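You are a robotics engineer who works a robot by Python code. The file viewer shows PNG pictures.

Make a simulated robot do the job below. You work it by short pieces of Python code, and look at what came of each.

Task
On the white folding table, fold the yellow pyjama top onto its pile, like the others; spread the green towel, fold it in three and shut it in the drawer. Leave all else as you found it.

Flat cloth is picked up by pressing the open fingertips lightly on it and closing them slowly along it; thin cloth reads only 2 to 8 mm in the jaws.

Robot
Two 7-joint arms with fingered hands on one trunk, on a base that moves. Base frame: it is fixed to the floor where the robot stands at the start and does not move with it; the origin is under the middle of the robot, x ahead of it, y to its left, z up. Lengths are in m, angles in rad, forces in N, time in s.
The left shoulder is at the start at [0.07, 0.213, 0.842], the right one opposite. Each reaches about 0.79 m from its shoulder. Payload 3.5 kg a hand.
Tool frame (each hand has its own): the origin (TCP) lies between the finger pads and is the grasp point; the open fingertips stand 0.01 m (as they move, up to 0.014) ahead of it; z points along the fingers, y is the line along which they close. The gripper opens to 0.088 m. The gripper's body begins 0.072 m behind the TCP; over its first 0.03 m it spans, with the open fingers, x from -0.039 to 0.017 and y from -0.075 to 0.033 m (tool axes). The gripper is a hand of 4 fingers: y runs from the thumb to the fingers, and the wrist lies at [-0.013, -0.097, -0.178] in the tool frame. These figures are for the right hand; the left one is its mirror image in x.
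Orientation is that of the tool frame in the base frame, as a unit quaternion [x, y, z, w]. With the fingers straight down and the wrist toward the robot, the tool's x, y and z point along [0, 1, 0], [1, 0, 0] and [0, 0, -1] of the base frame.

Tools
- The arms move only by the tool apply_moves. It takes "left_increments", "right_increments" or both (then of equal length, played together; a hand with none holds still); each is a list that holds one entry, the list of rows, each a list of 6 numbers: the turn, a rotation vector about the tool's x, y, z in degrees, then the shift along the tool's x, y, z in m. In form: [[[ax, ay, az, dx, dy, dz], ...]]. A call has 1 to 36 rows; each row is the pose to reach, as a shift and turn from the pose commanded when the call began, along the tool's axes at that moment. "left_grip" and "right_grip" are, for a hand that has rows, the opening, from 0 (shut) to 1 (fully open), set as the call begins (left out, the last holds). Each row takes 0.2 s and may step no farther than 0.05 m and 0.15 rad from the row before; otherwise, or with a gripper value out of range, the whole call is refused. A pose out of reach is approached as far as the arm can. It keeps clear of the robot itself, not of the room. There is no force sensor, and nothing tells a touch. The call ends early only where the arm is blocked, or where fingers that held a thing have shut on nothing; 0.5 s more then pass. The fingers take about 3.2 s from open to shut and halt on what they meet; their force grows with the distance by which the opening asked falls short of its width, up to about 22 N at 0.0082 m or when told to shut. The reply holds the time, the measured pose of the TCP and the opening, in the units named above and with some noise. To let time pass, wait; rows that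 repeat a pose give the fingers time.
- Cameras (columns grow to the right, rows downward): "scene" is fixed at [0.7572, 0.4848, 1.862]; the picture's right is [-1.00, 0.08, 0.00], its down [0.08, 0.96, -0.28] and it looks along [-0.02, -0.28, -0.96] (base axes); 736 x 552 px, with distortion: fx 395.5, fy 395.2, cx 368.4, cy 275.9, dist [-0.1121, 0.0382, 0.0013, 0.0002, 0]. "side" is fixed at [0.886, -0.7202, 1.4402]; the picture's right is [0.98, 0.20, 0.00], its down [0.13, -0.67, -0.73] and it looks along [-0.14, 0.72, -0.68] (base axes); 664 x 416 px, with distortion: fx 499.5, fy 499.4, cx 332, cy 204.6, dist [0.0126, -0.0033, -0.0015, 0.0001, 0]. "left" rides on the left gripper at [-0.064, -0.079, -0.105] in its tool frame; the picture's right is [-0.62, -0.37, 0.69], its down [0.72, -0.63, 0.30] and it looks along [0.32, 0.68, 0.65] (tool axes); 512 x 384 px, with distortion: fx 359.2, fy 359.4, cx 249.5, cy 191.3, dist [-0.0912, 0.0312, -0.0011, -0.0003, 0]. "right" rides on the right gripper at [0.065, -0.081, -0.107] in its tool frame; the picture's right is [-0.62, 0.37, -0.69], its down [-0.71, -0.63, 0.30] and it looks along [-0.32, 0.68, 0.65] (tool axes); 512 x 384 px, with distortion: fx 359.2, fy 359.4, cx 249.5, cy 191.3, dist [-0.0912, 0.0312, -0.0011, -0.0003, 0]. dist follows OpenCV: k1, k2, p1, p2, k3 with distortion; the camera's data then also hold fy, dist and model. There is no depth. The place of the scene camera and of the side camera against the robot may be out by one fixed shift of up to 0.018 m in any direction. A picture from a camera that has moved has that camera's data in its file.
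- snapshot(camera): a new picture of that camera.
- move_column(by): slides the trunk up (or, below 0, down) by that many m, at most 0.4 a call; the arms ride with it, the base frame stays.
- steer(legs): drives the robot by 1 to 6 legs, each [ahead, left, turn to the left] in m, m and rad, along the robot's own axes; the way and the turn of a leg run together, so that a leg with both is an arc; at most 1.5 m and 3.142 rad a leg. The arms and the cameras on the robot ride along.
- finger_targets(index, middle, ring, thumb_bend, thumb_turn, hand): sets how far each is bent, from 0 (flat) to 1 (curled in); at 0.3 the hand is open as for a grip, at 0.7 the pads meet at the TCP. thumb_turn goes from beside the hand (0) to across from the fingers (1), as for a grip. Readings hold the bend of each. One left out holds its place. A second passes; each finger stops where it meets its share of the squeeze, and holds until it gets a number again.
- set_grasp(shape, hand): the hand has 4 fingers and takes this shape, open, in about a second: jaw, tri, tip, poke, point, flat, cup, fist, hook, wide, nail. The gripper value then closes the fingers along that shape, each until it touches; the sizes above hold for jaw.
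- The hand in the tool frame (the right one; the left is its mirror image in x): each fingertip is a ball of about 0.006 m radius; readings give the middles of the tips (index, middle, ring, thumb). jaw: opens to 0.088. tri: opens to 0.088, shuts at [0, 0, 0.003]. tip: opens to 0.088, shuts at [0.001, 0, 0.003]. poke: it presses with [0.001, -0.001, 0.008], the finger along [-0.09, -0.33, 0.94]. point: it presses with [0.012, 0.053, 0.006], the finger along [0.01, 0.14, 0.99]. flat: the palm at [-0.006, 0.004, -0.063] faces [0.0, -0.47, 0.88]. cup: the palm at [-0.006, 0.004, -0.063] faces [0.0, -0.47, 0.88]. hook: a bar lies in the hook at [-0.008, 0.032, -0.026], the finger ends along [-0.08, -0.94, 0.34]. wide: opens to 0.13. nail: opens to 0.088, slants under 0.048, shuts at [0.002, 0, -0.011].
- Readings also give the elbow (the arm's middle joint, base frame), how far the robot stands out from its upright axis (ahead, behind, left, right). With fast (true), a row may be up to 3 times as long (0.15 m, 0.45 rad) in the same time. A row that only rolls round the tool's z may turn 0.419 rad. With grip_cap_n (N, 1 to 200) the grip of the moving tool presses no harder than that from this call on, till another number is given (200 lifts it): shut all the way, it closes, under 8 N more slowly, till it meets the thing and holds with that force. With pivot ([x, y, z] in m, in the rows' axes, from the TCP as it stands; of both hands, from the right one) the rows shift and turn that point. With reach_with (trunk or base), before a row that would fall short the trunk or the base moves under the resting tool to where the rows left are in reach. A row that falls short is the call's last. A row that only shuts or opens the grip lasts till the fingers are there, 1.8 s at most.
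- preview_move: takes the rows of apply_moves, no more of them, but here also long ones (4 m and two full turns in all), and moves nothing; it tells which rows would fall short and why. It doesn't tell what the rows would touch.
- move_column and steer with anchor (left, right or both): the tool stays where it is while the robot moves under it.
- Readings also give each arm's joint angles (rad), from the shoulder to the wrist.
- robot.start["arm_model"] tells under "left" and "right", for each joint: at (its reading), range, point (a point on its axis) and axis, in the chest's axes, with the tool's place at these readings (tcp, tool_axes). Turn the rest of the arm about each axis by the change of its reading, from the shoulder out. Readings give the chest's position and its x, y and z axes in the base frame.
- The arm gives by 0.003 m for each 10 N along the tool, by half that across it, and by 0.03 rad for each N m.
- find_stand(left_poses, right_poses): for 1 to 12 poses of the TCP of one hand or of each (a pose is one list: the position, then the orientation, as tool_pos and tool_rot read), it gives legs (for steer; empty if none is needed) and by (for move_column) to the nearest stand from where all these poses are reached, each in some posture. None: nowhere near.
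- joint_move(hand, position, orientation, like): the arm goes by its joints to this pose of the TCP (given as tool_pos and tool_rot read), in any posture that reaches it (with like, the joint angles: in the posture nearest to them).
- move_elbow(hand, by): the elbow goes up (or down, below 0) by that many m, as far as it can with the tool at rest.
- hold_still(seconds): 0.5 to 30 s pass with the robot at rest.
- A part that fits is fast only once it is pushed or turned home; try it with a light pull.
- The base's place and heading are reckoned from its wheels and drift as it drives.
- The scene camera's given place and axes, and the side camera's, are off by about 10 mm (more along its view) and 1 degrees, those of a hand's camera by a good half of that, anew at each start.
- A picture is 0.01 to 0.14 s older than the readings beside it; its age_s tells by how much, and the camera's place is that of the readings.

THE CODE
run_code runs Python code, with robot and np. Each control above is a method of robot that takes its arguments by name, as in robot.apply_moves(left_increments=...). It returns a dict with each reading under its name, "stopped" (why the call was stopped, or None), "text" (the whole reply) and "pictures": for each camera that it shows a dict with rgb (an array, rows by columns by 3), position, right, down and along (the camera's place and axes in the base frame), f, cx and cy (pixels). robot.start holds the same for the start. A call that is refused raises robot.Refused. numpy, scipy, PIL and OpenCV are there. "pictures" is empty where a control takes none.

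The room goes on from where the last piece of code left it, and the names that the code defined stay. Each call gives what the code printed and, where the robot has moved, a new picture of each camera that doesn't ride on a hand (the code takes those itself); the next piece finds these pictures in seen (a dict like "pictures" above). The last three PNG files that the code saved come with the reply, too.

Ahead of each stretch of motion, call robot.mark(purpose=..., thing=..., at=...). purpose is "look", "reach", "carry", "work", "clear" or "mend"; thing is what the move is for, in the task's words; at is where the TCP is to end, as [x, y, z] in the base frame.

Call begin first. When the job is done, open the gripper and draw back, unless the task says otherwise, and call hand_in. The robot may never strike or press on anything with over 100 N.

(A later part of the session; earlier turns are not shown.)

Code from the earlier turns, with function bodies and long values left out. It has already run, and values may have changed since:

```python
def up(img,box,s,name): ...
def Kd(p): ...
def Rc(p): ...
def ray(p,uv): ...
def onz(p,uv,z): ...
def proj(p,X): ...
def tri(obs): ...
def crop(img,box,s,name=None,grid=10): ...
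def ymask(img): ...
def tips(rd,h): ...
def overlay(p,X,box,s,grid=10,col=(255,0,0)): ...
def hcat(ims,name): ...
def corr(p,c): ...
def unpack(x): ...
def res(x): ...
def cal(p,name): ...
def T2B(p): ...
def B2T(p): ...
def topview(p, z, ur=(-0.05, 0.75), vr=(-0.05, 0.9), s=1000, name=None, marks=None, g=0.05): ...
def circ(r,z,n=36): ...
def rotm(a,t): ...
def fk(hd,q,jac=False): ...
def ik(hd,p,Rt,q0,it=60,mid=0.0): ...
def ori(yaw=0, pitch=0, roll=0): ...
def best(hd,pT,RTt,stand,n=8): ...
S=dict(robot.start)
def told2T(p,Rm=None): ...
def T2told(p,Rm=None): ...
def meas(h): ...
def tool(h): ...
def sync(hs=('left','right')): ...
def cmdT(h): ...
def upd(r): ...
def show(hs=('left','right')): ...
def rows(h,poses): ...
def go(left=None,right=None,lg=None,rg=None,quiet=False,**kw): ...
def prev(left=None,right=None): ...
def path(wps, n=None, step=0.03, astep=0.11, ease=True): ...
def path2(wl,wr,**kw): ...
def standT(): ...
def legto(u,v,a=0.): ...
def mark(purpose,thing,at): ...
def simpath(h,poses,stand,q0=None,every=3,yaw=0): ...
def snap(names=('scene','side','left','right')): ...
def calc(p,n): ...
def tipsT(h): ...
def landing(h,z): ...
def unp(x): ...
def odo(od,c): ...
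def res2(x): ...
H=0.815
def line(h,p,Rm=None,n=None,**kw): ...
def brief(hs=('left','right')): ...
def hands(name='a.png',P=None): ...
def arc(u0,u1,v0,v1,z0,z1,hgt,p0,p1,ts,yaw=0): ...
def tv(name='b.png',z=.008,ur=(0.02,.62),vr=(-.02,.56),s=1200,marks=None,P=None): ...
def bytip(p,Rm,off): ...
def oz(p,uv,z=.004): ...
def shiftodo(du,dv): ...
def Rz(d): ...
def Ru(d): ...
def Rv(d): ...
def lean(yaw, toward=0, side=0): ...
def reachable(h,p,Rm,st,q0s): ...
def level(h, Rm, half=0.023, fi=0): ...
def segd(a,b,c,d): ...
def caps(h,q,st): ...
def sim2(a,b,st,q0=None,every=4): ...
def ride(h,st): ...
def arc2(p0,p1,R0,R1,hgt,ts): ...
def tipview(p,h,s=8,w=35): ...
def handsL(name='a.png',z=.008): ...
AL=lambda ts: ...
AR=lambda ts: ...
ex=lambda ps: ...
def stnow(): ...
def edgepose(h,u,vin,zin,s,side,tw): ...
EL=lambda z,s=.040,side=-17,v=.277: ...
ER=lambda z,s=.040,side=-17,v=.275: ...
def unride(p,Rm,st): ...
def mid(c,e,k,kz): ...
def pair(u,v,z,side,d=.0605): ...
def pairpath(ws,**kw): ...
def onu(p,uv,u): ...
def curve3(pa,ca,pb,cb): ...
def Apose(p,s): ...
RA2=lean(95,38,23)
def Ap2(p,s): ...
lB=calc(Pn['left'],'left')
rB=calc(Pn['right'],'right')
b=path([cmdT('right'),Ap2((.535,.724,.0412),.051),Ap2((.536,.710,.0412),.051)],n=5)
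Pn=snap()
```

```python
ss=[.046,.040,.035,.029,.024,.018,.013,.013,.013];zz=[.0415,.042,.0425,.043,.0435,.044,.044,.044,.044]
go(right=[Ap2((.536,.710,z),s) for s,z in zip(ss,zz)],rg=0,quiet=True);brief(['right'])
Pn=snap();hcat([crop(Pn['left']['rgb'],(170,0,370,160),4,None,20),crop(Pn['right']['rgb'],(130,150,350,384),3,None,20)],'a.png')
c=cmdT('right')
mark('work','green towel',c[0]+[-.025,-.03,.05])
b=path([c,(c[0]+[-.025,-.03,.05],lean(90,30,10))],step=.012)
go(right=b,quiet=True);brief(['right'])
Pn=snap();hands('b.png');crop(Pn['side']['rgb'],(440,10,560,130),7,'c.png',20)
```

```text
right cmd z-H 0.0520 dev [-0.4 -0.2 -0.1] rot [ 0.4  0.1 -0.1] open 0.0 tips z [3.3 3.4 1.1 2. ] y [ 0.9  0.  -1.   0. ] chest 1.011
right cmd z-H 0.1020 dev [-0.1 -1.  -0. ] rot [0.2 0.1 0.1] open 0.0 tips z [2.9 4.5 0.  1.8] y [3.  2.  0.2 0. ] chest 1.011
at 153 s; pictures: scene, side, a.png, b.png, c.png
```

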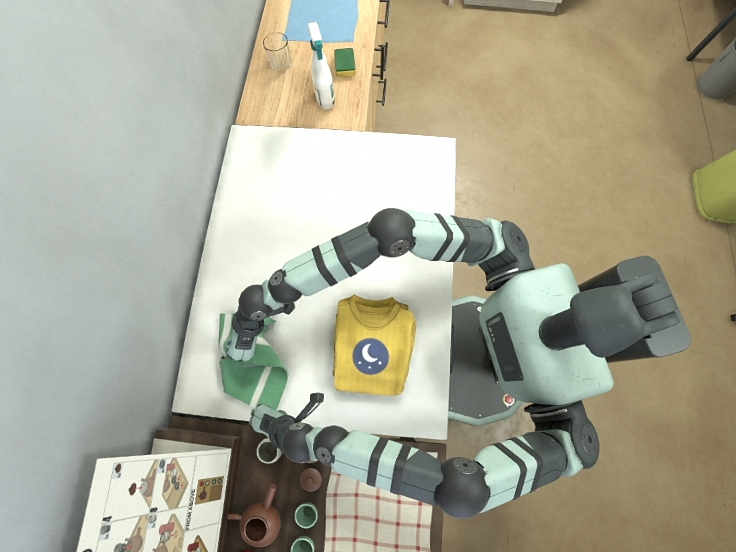

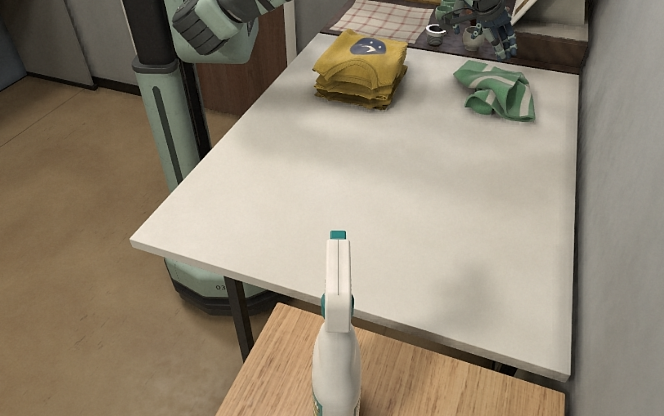

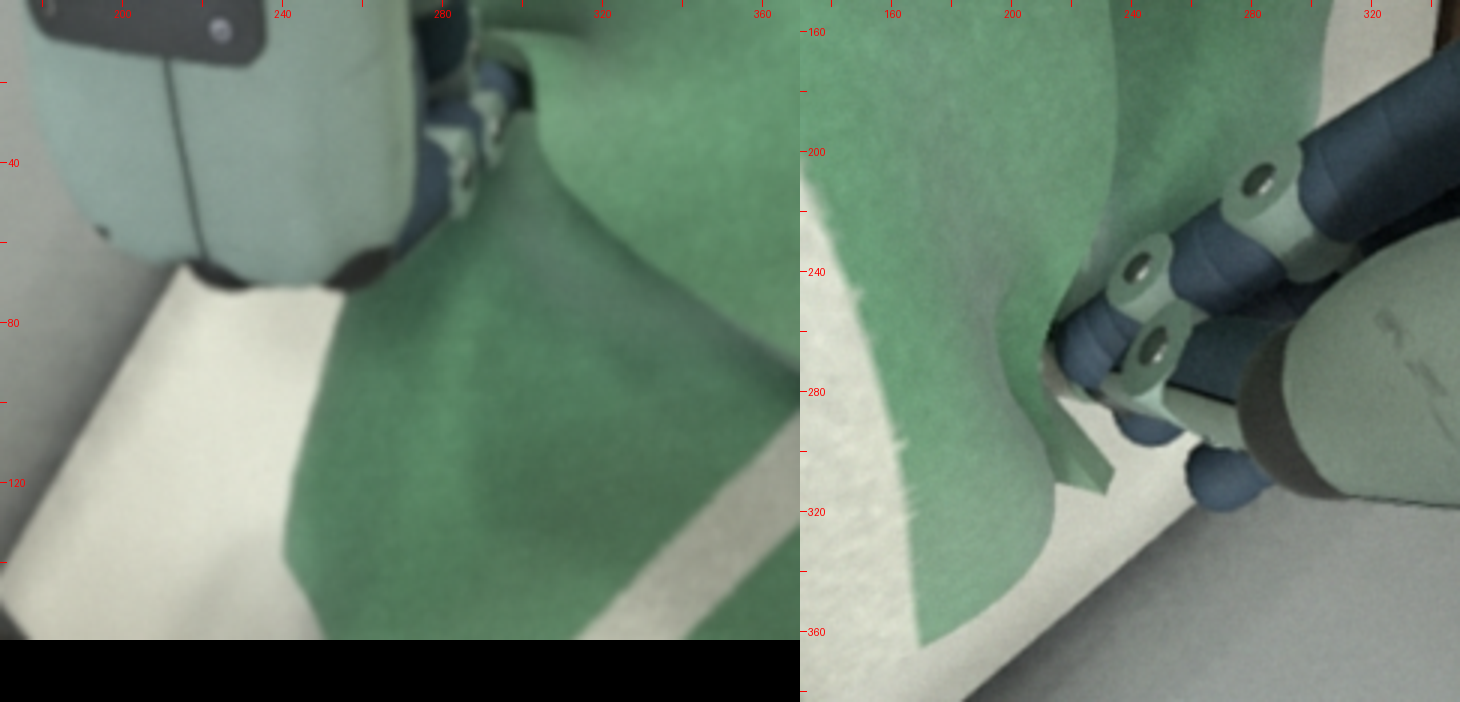

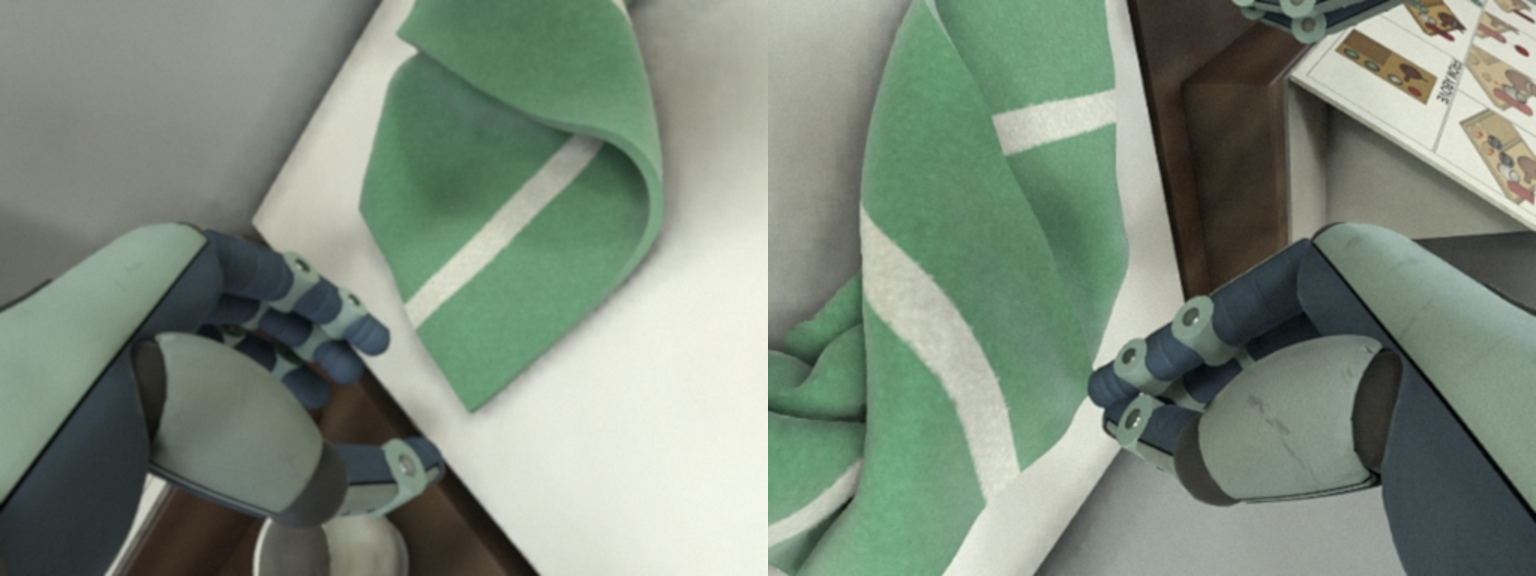

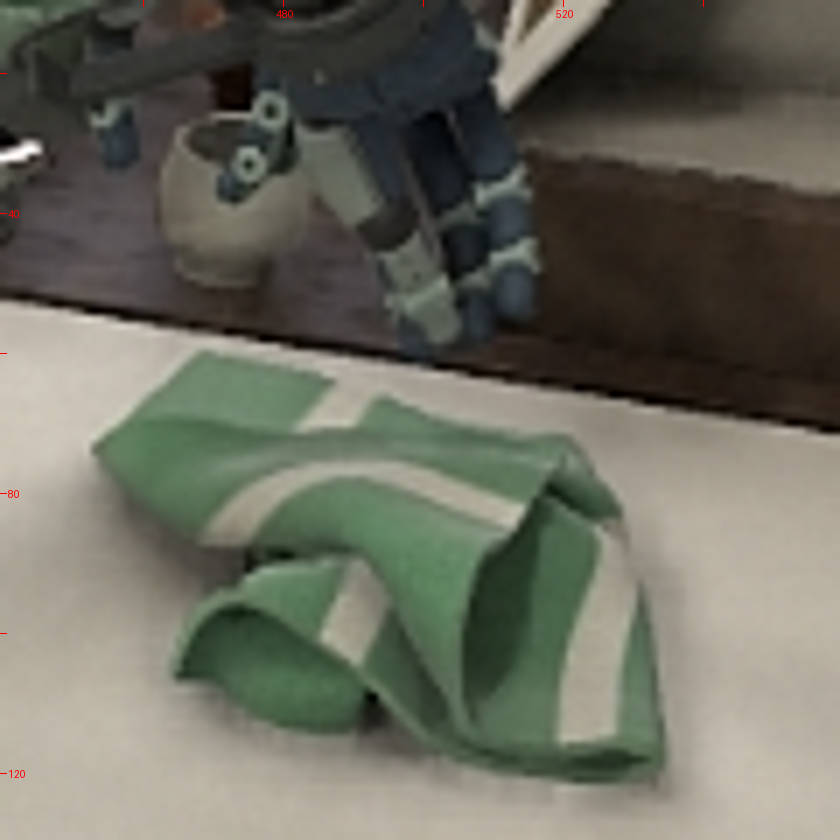

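```python
lB=calc(Pn['left'],'left')
Q=oz(lB,[(315.3,274.7),(360,236),(405,198),(278,219),(296,246)],.003);print(Q)
SCn=cal(Pn['scene'],'scene');SDn=cal(Pn['side'],'side')
print(B2T(tri([(lB,(315.3,274.7)),(SDn,(468.7,60))])[0])-[0,0,H])
topview(lB,H+.003,(.38,.55),(.70,.88),4000,'a.png',g=.02)
```

```text
[[0.4294 0.8363 0.818 ]
 [0.4205 0.7994 0.818 ]
 [0.4118 0.7666 0.818 ]
 [0.4822 0.8278 0.818 ]
 [0.4548 0.8323 0.818 ]]
[0.4294 0.8363 0.0033]
at 153 s; pictures: a.png
```

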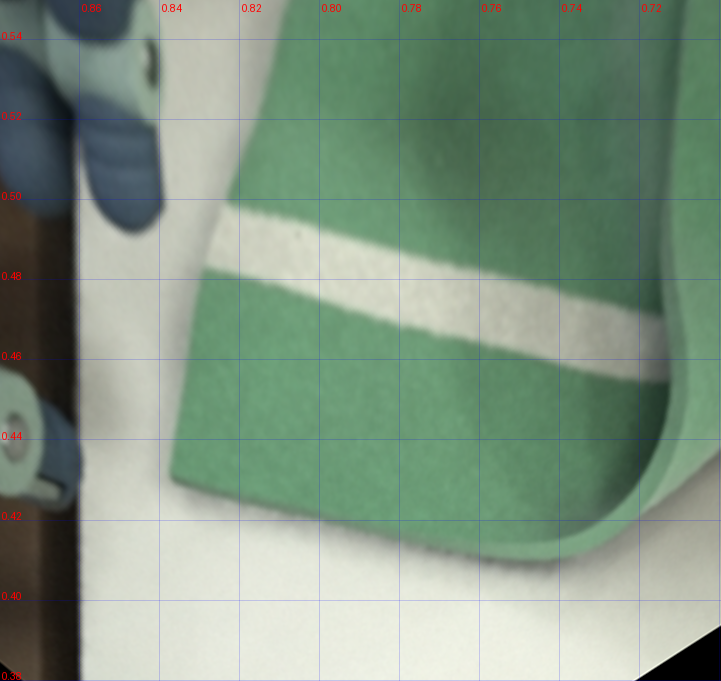

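```python
def rob(x,y,z,st=None):
    st=st or stnow();return Rz(st[3])@np.array([x,y,0])+[st[0],st[1],z]
RB=ori(-13,-1);PB=np.array([.4515,.8087])
mark('reach','green towel',np.r_[PB,H+.011])
wl=[cmdT('left'),(np.r_[PB,H+.045],RB),(np.r_[PB,H+.016],RB)]
wr=[cmdT('right'),((.45,.58,H+.14),lean(60,22,5)),(rob(.53,-.27,H+.15),ori(35,-20))]
a=path(wl,step=.012);b=path(wr,step=.035);a=[wl[0]]*3+a
sim2(a,b,stnow(),every=3);r=prev(a+[a[-1]]*max(0,len(b)-len(a)),b+[b[-1]]*max(0,len(a)-len(b)))
go(a,b,lg=.40,rg=.6,quiet=True);brief()
go(left=line('left',np.r_[PB,H+.011],n=2),quiet=True);brief(['left'])
Pn=snap();hands()
```

```text
0  l [0.41 0.83 0.08] e0.000 mg0.40(j2) r [0.51  0.67  0.105] e0.000 mg0.56(j2) gap 0.094 palm-palm bottle 0.52
3  l [0.415 0.827 0.078] e0.000 mg0.41(j2) r [0.483 0.625 0.126] e0.000 mg0.60(j1) gap 0.136 palm-palm bottle 0.49
6  l [0.443 0.813 0.063] e0.000 mg0.29(j2) r [0.45 0.58 0.14] e0.000 mg0.45(j1) gap 0.146 cam-palm bottle 0.44
9  l [0.452 0.809 0.04 ] e0.000 mg0.26(j2) r [0.416 0.542 0.147] e0.000 mg0.40(j1) gap 0.184 cam-palm bottle 0.38
12  l [0.452 0.809 0.016] e0.000 mg0.26(j2) r [0.384 0.513 0.15 ] e0.000 mg0.50(j4) gap 0.213 cam-fing bottle 0.33
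13  l [0.452 0.809 0.016] e0.000 mg0.26(j2) r [0.379 0.51  0.15 ] e0.000 mg0.47(j4) gap 0.216 cam-fing bottle 0.33
every row is in reach
left fingertips at the last pose, as now bent (base frame): [[1.031, 0.495, 0.828], [1.036, 0.508, 0.828], [1.042, 0.52, 0.832], [0.992, 0.516, 0.828]]
right fingertips at the last pose, as now bent (base frame): [[0.891, 0.233, 0.961], [0.898, 0.218, 0.961], [0.902, 0.205, 0.965], [0.89, 0.223, 0.964]]
left cmd z-H 0.0160 dev [ 0.7 -0.8  0.1] rot [ 0.1 -0.1 -0.1] open 0.0339 tips z [4.5 3.1 0.6 2.4] y [ 23.5  23.9  24.2 -23.3] chest 1.0111
right cmd z-H 0.1500 dev [-0.5 -1.2 -0.8] rot [0.3 0.1 0.1] open 0.0515 tips z [ 2.9  3.3 -0.2  2.3] y [ 32.6  32.   33.3 -32.9] chest 1.0111
left cmd z-H 0.0110 dev [ 0.  -0.6  3.9] rot [ 0.1 -0.2 -0.1] open 0.0343 tips z [4.  3.1 0.6 2.4] y [ 23.4  23.9  24.2 -23.3] chest 1.0113
at 158 s; pictures: scene, side, a.png
```

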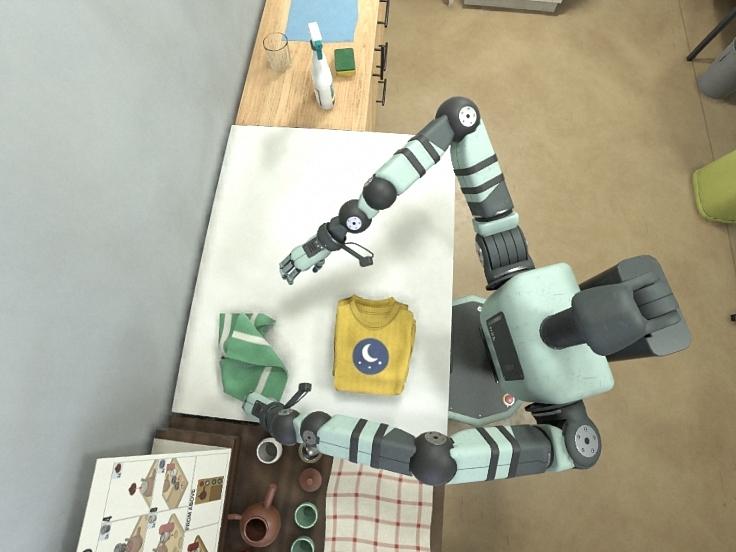

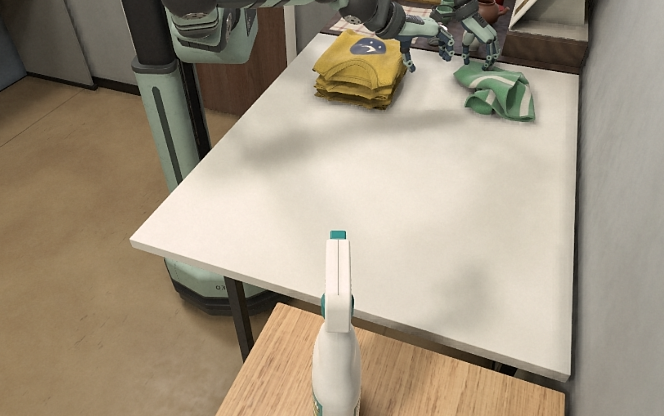

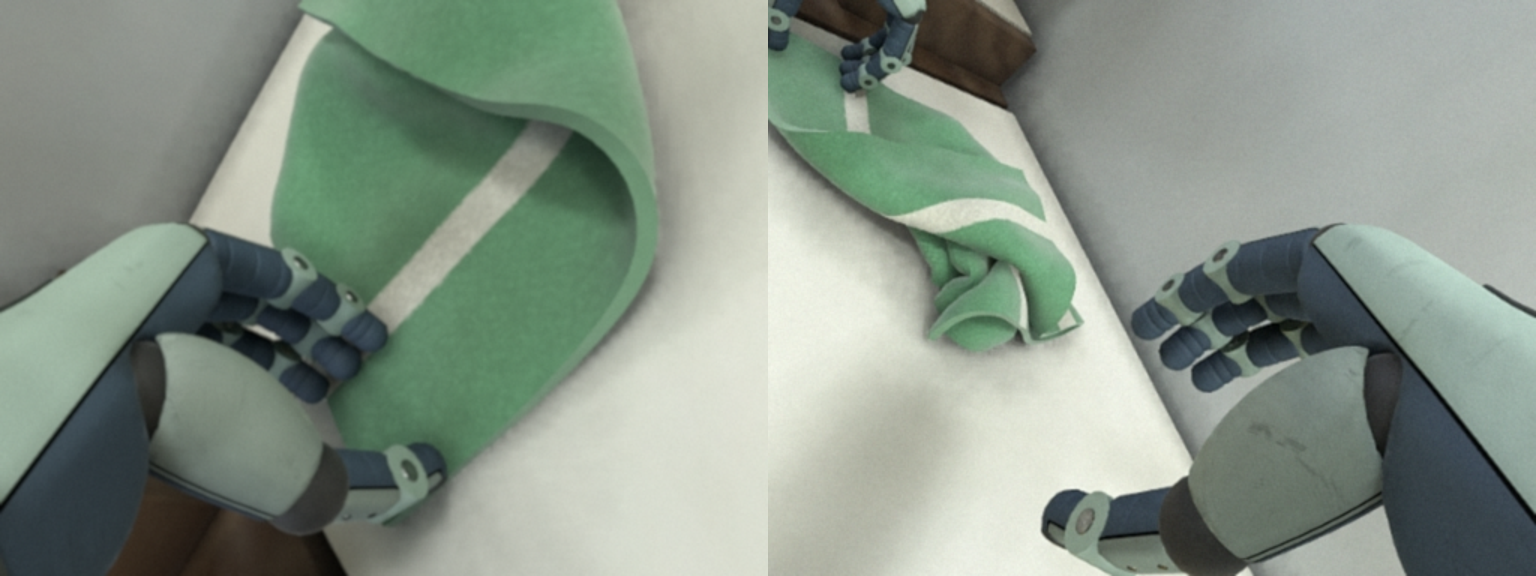

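```python
mark('work','green towel',(.45,.79,H+.09))
a=line('left',np.r_[PB+.010*np.array([.975,-.22]),H+.012],n=6,ease=False)
go(left=a+[a[-1]]*2,lg=0,quiet=True);brief(['left'])
Pn=snap();hands()
a=line('left',(.455,.795,H+.09),ori(-10,-8),step=.014)
go(left=a,quiet=True);brief(['left'])
Pn=snap();hands('b.png');crop(Pn['side']['rgb'],(440,10,560,130),7,'c.png',20)
```

```text
left cmd z-H 0.0120 dev [ 0.4 -0.5  3.3] rot [ 0.3 -0.1 -0.1] open 0.0 tips z [3.2 4.4 0.1 2.9] y [  4.    4.3  -1.8 -10.8] chest 1.0112
left cmd z-H 0.0900 dev [-0.1 -0.5  0.2] rot [0.2 0.1 0. ] open 0.0 tips z [3.4 4.  0.1 2.6] y [  2.3   4.2  -1.8 -10.4] chest 1.0112
at 162 s; pictures: scene, side, a.png, b.png, c.png
```

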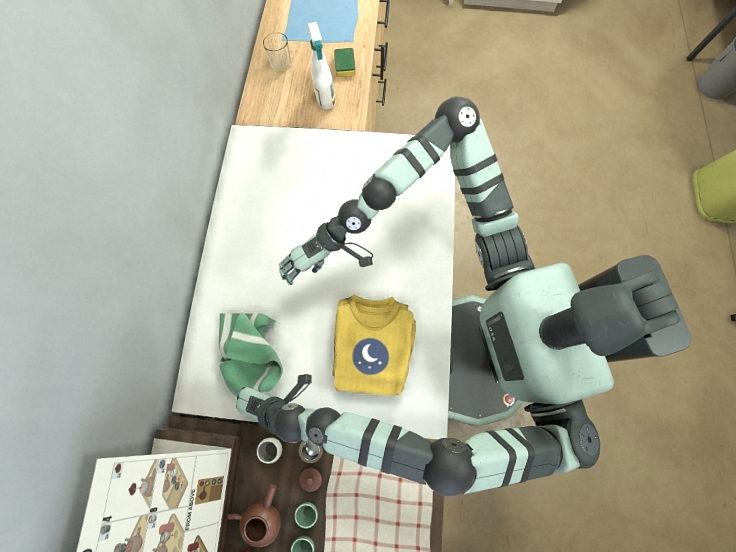

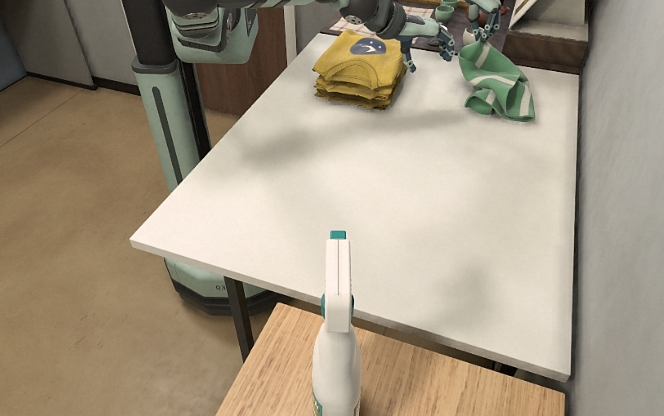

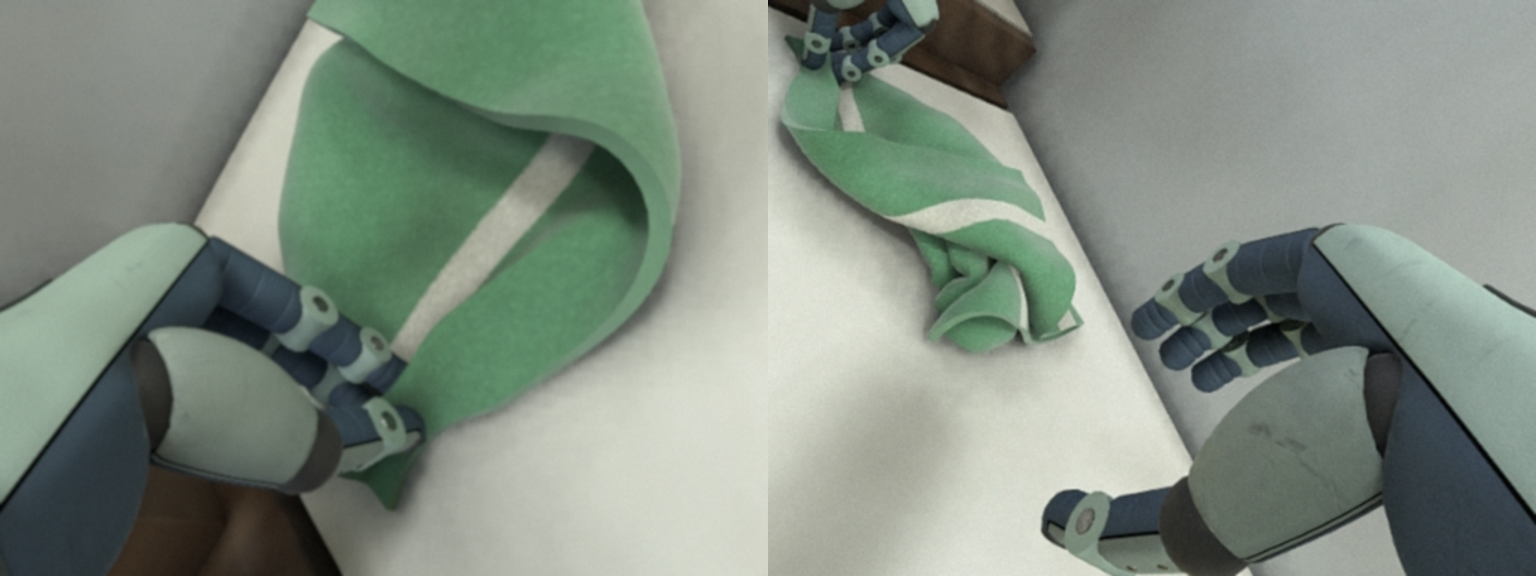

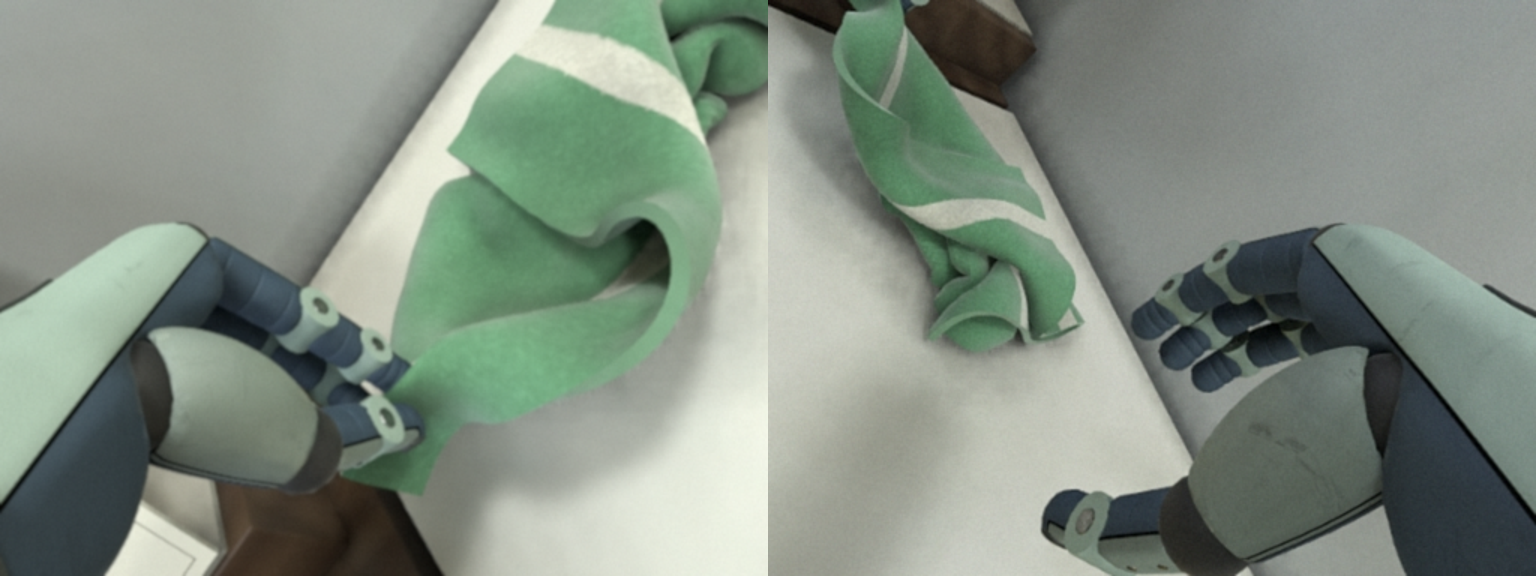

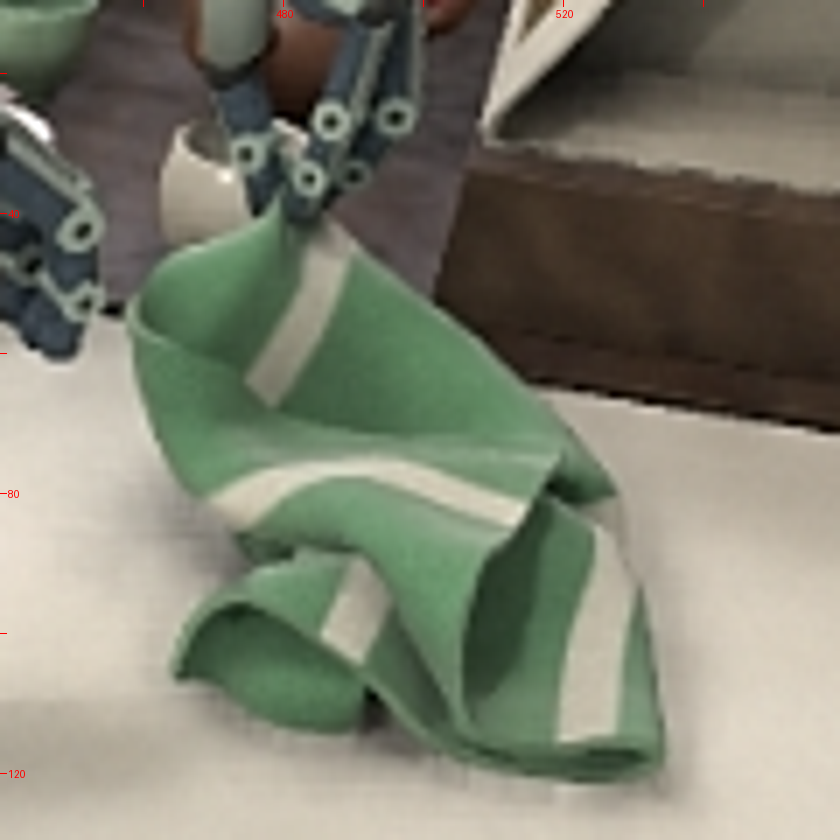

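```python
mark('work','green towel',(.43,.745,H+.54))
a=path([cmdT('left'),((.455,.77,H+.2),ori(-5,-20)),((.435,.745,H+.32),ori(0,-32))],step=.03)
sim2(a,[cmdT('right')],stnow(),every=3);r=prev(left=a)
if 'fall short' not in r['text']:
    go(left=a,quiet=True);brief(['left'])
Pn=snap();hands('a.png');crop(Pn['side']['rgb'],(400,0,580,140),5,'c.png',20)
```

```text
0  l [0.455 0.792 0.102] e0.000 mg0.31(j2) r [0.379 0.51  0.15 ] e0.000 mg0.15(j1) gap 0.196 cam-palm bottle 0.37
3  l [0.455 0.775 0.179] e0.000 mg0.36(j2) r [0.379 0.51  0.15 ] e0.000 mg0.44(j1) gap 0.178 cam-palm bottle 0.34
6  l [0.449 0.757 0.259] e0.000 mg0.38(j2) r [0.379 0.51  0.15 ] e0.000 mg0.48(j4) gap 0.177 cam-palm bottle 0.33
9  l [0.435 0.745 0.32 ] e0.000 mg0.39(j2) r [0.379 0.51  0.15 ] e0.000 mg0.48(j4) gap 0.193 cam-palm bottle 0.33
every row is in reach
left fingertips at the last pose, as now bent (base frame): [[0.989, 0.441, 1.133], [0.992, 0.457, 1.134], [0.988, 0.47, 1.135], [0.978, 0.449, 1.127]]
left cmd z-H 0.3200 dev [ 0.  -1.  -0.8] rot [-0.   0.  -0.2] open 0.0 tips z [3.8 4.  0.1 2. ] y [ 3.8  5.2 -1.8 -9.5] chest 1.0112
at 165 s; pictures: scene, side, a.png, c.png
```

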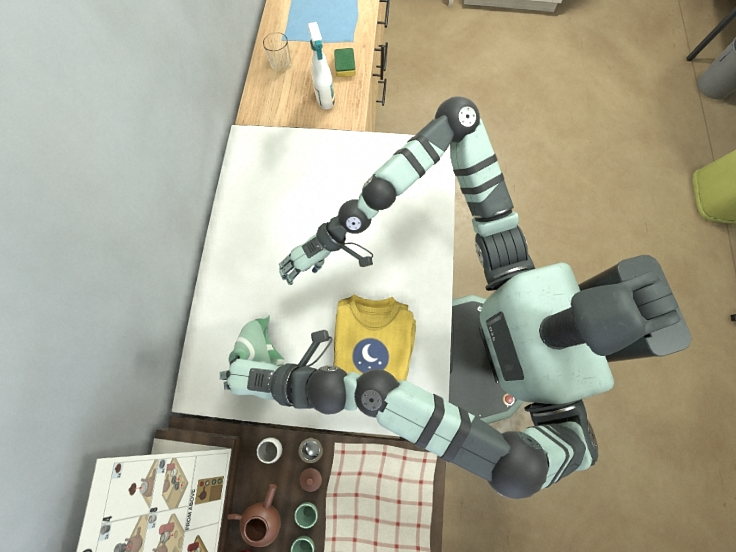

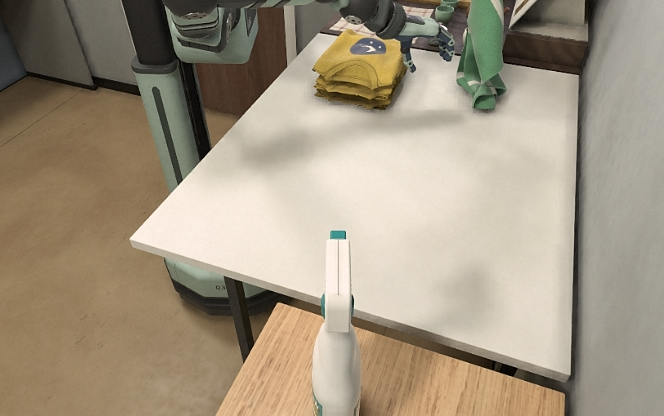

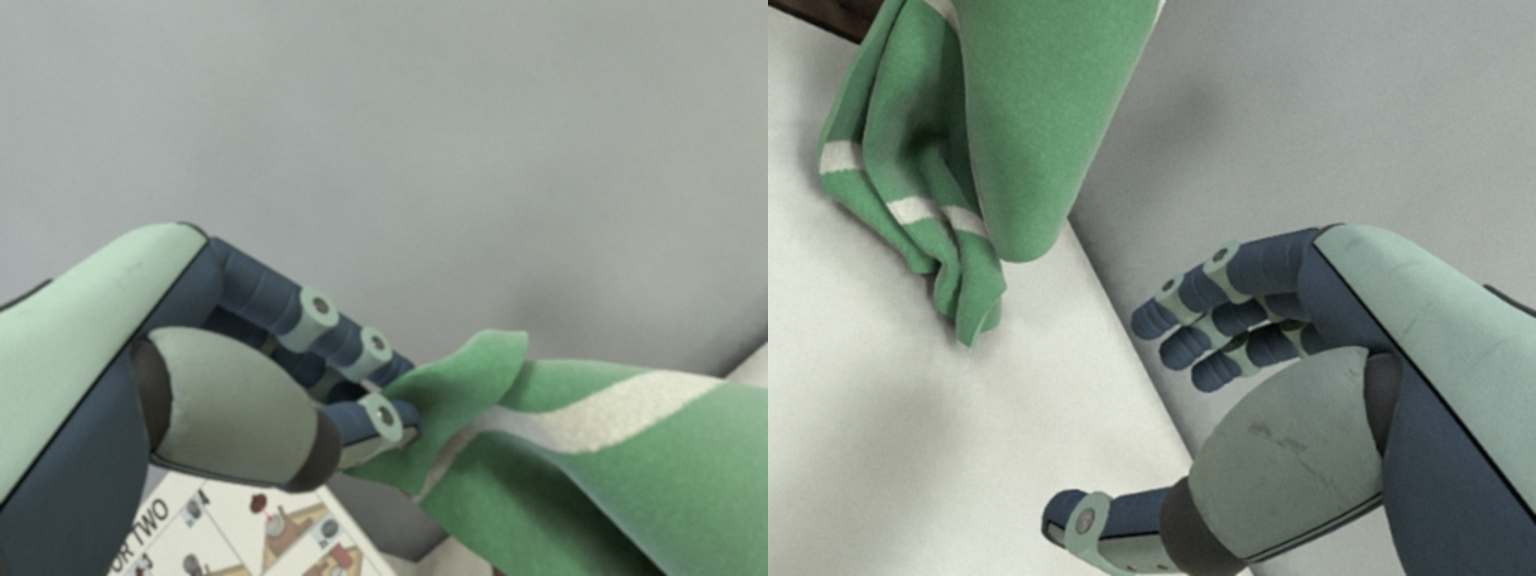

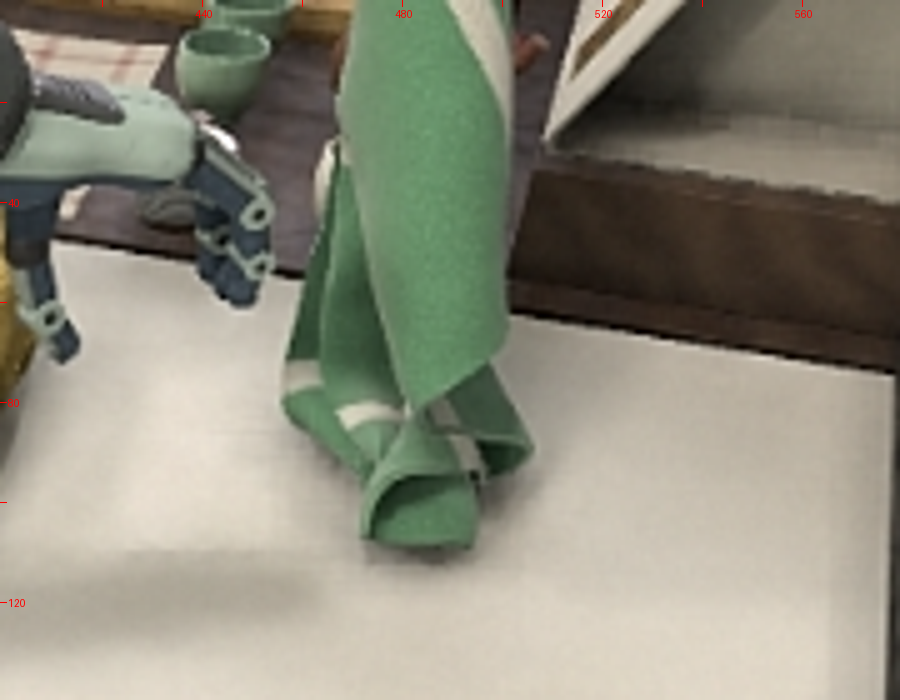

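```python
mark('work','green towel',(.435,.745,H+.49))
r=upd(robot.move_column(by=0.17));sync();print(r['stopped'],tool('left')[0]-[0,0,H])
Pn=snap();hands('a.png');crop(Pn['side']['rgb'],(400,0,580,140),5,'c.png',20)
st=(-.225,.34,1.18,0);print(ride('left',st)[0],ride('right',st)[0],legto(st[0],st[1],0))
```

```text
None [0.4358 0.7436 0.4891]
[0.435  0.2721 1.3041] [0.3055 0.0686 1.1331] [-0.05688544975353051, -0.24650514076533214, -0.33396033564478494]
at 170 s; pictures: scene, side, a.png, c.png
```

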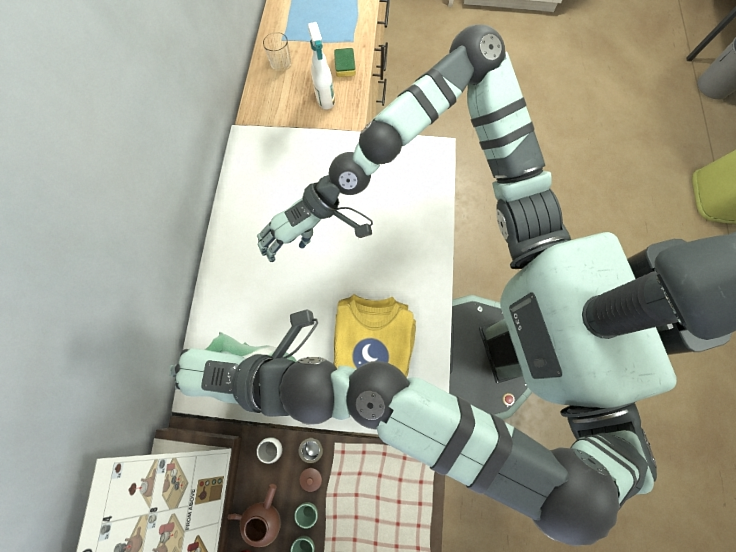

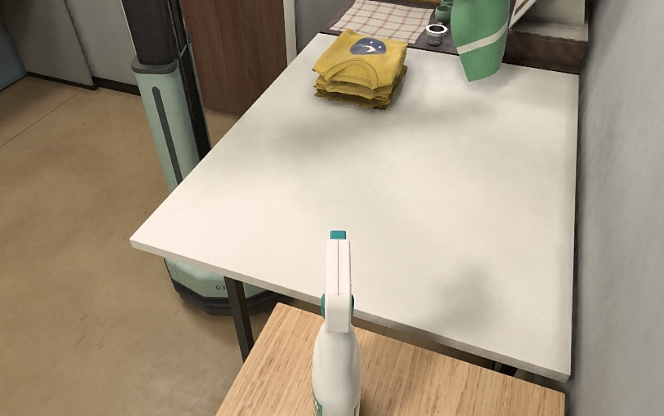

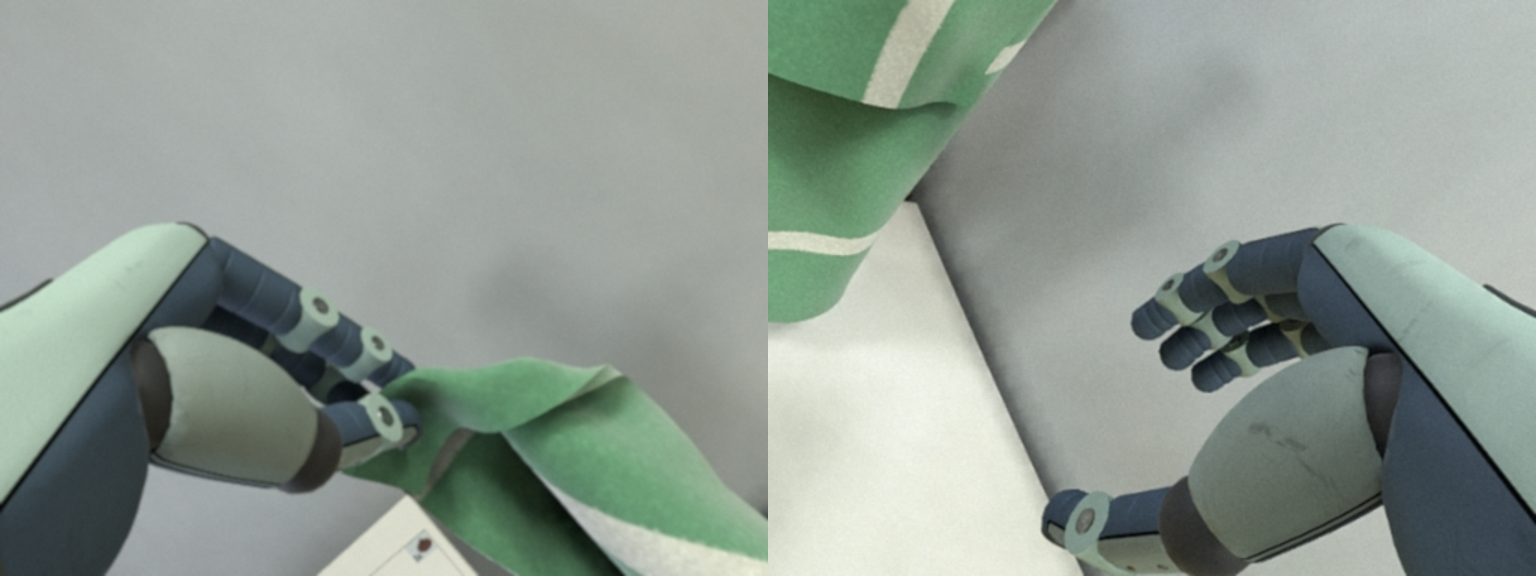

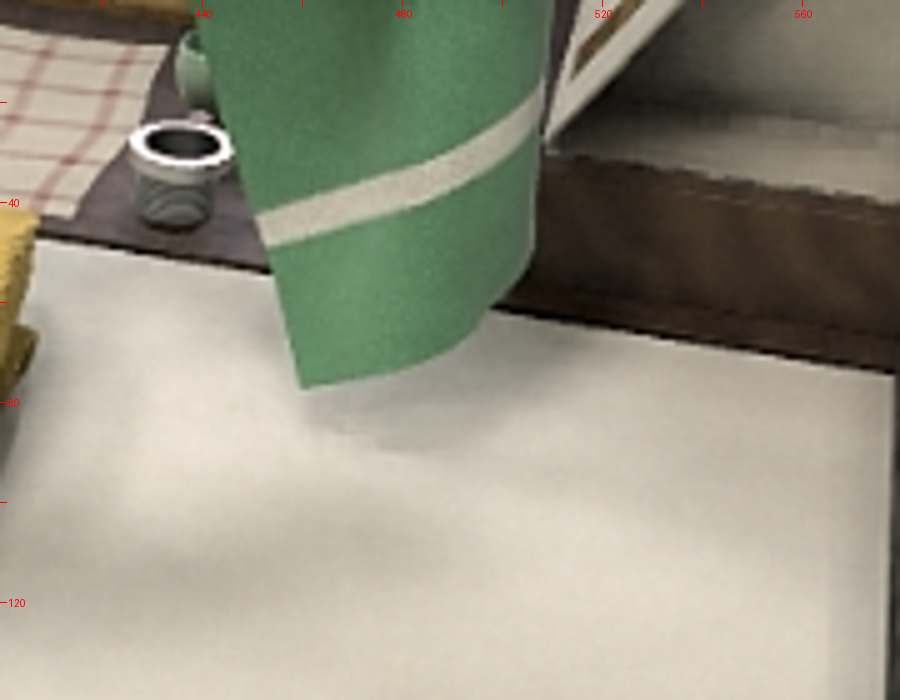

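```python
mark('work','green towel',ride('left',st)[0])
r=upd(robot.steer(legs=[legto(st[0],st[1],0.)]));sync();print(r['stopped'],standT());show()
Pn=snap();hands('a.png');hcat([crop(Pn['side']['rgb'],(330,0,520,230),4,None,20),crop(Pn['scene']['rgb'],(170,60,370,260),4,None,20)],'c.png')
```

```text
None (np.float64(-0.22137239421318525), np.float64(0.3351348667158243), np.float64(0.0039603356447849595))
t 172.7 stopped None
left at [0.4358 0.2602 1.3052] dev mm [0. 0. 0.] rot dev [0. 0. 0.] open 0.0 bend [0.68, 0.7, 0.72, 0.69, 1.0]
    tips [[-0.0059, 0.0038, 0.0038], [0.0112, 0.0052, 0.004], [0.0224, -0.0018, 0.0001], [-0.0005, -0.0095, 0.002]] q [2.532, -0.073, 0.82, 1.15, 0.496, -0.134, -0.328] elbow [0.0362 0.5039 1.4091]
right at [0.3051 0.0583 1.1343] dev mm [0. 0. 0.] rot dev [0. 0. 0.] open 0.0515 bend [0.46, 0.46, 0.46, 0.48, 1.0]
    tips [[0.0045, 0.0326, 0.0029], [-0.0102, 0.032, 0.0033], [-0.0233, 0.0333, -0.0002], [-0.0012, -0.0329, 0.0023]] q [2.951, 0.993, 0.325, 2.108, 0.489, 0.061, -0.871] elbow [-0.0888 -0.1214  1.3411]
at 174 s; pictures: scene, side, a.png, c.png
```

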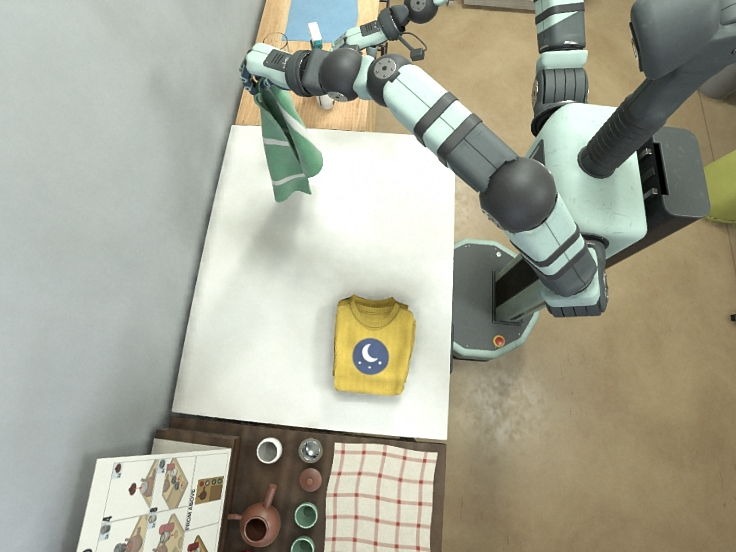

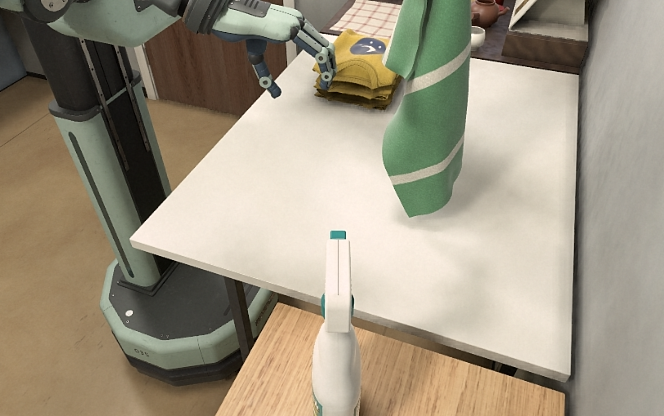

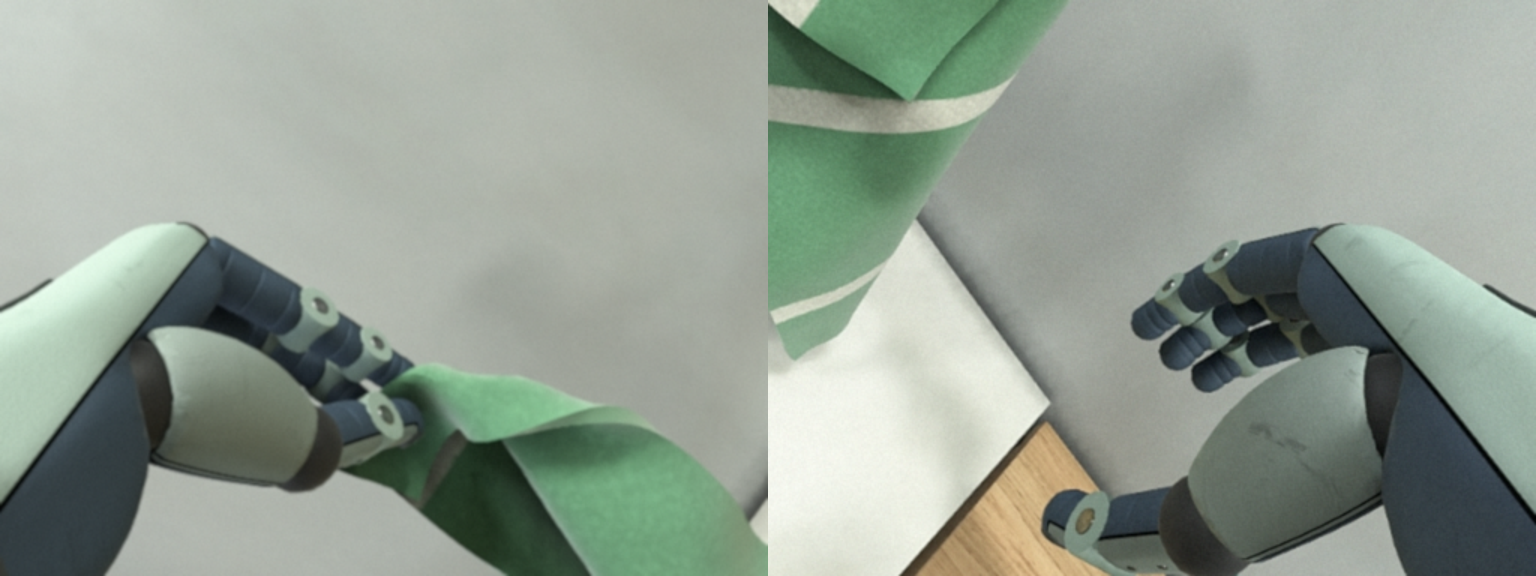

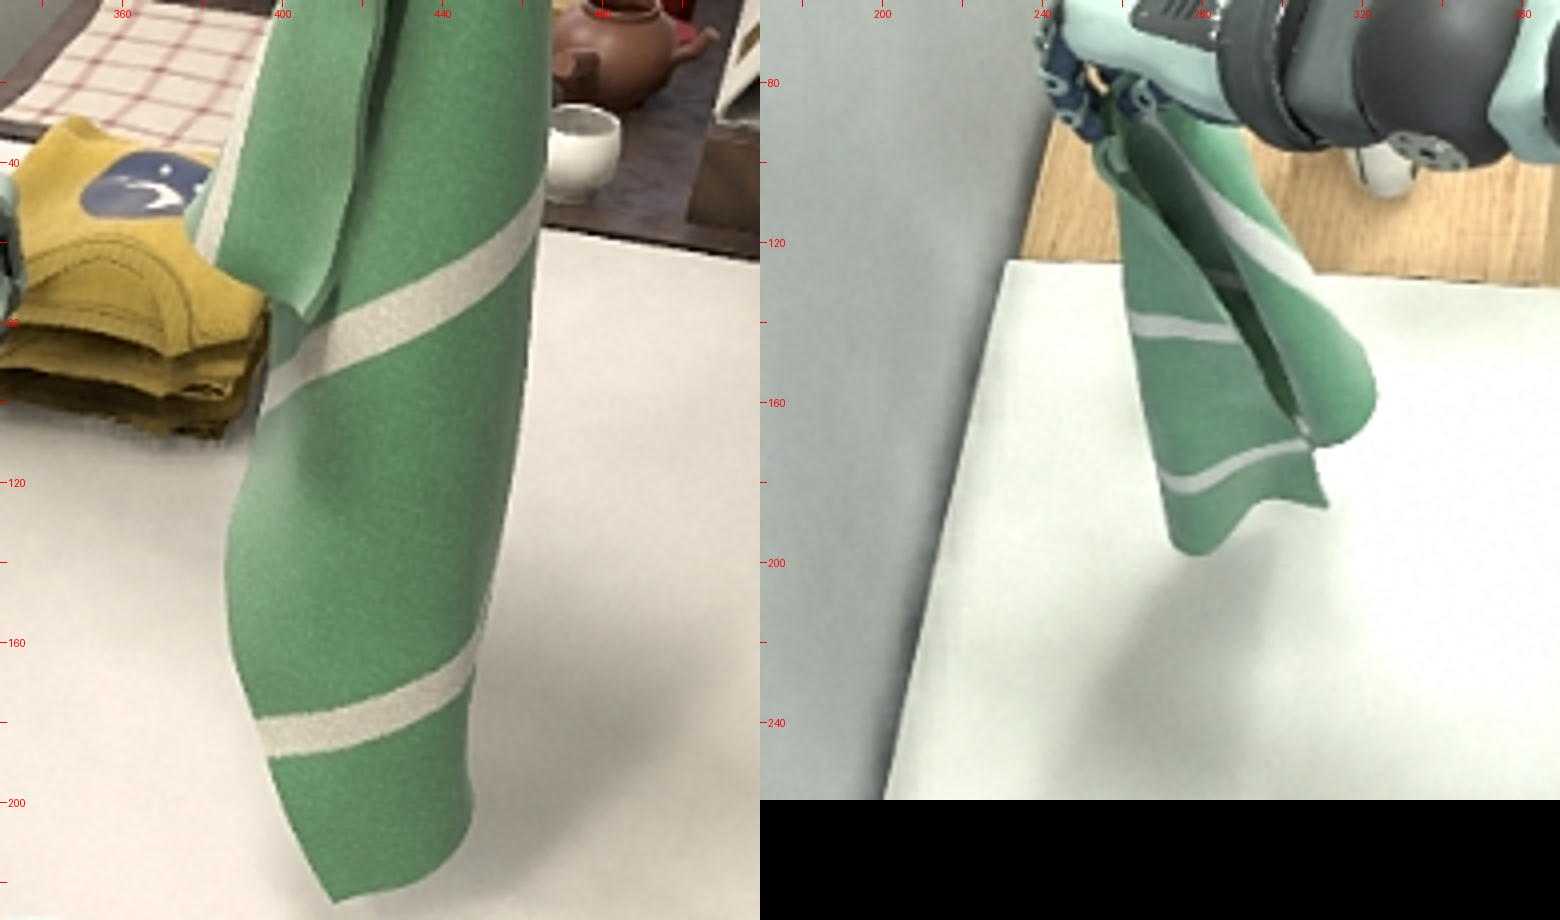

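```python
Pn=snap();rB=calc(Pn['right'],'right');SDn=cal(Pn['side'],'side');SCn=cal(Pn['scene'],'scene')
print('corner fr',oz(rB,[((1050-768)/1.5,404/1.5)],0),'right edge',oz(rB,[((902-768)/1.5,574/1.5)],0))
hcat([crop(Pn['right']['rgb'],(0,0,210,130),4,None,10),crop(Pn['side']['rgb'],(365,0,445,110),7,None,10)],'a.png')
hcat([tipview(SDn,'right',7,40),tipview(SCn,'left',7,40)],'b.png')
print(S['t'],Pn['right']['age_s'])
```

```text
corner fr [[0.7026 0.0027 0.815 ]] right edge [[ 0.431  -0.0015  0.815 ]]
172.7 0.027
at 178 s; pictures: a.png, b.png
```

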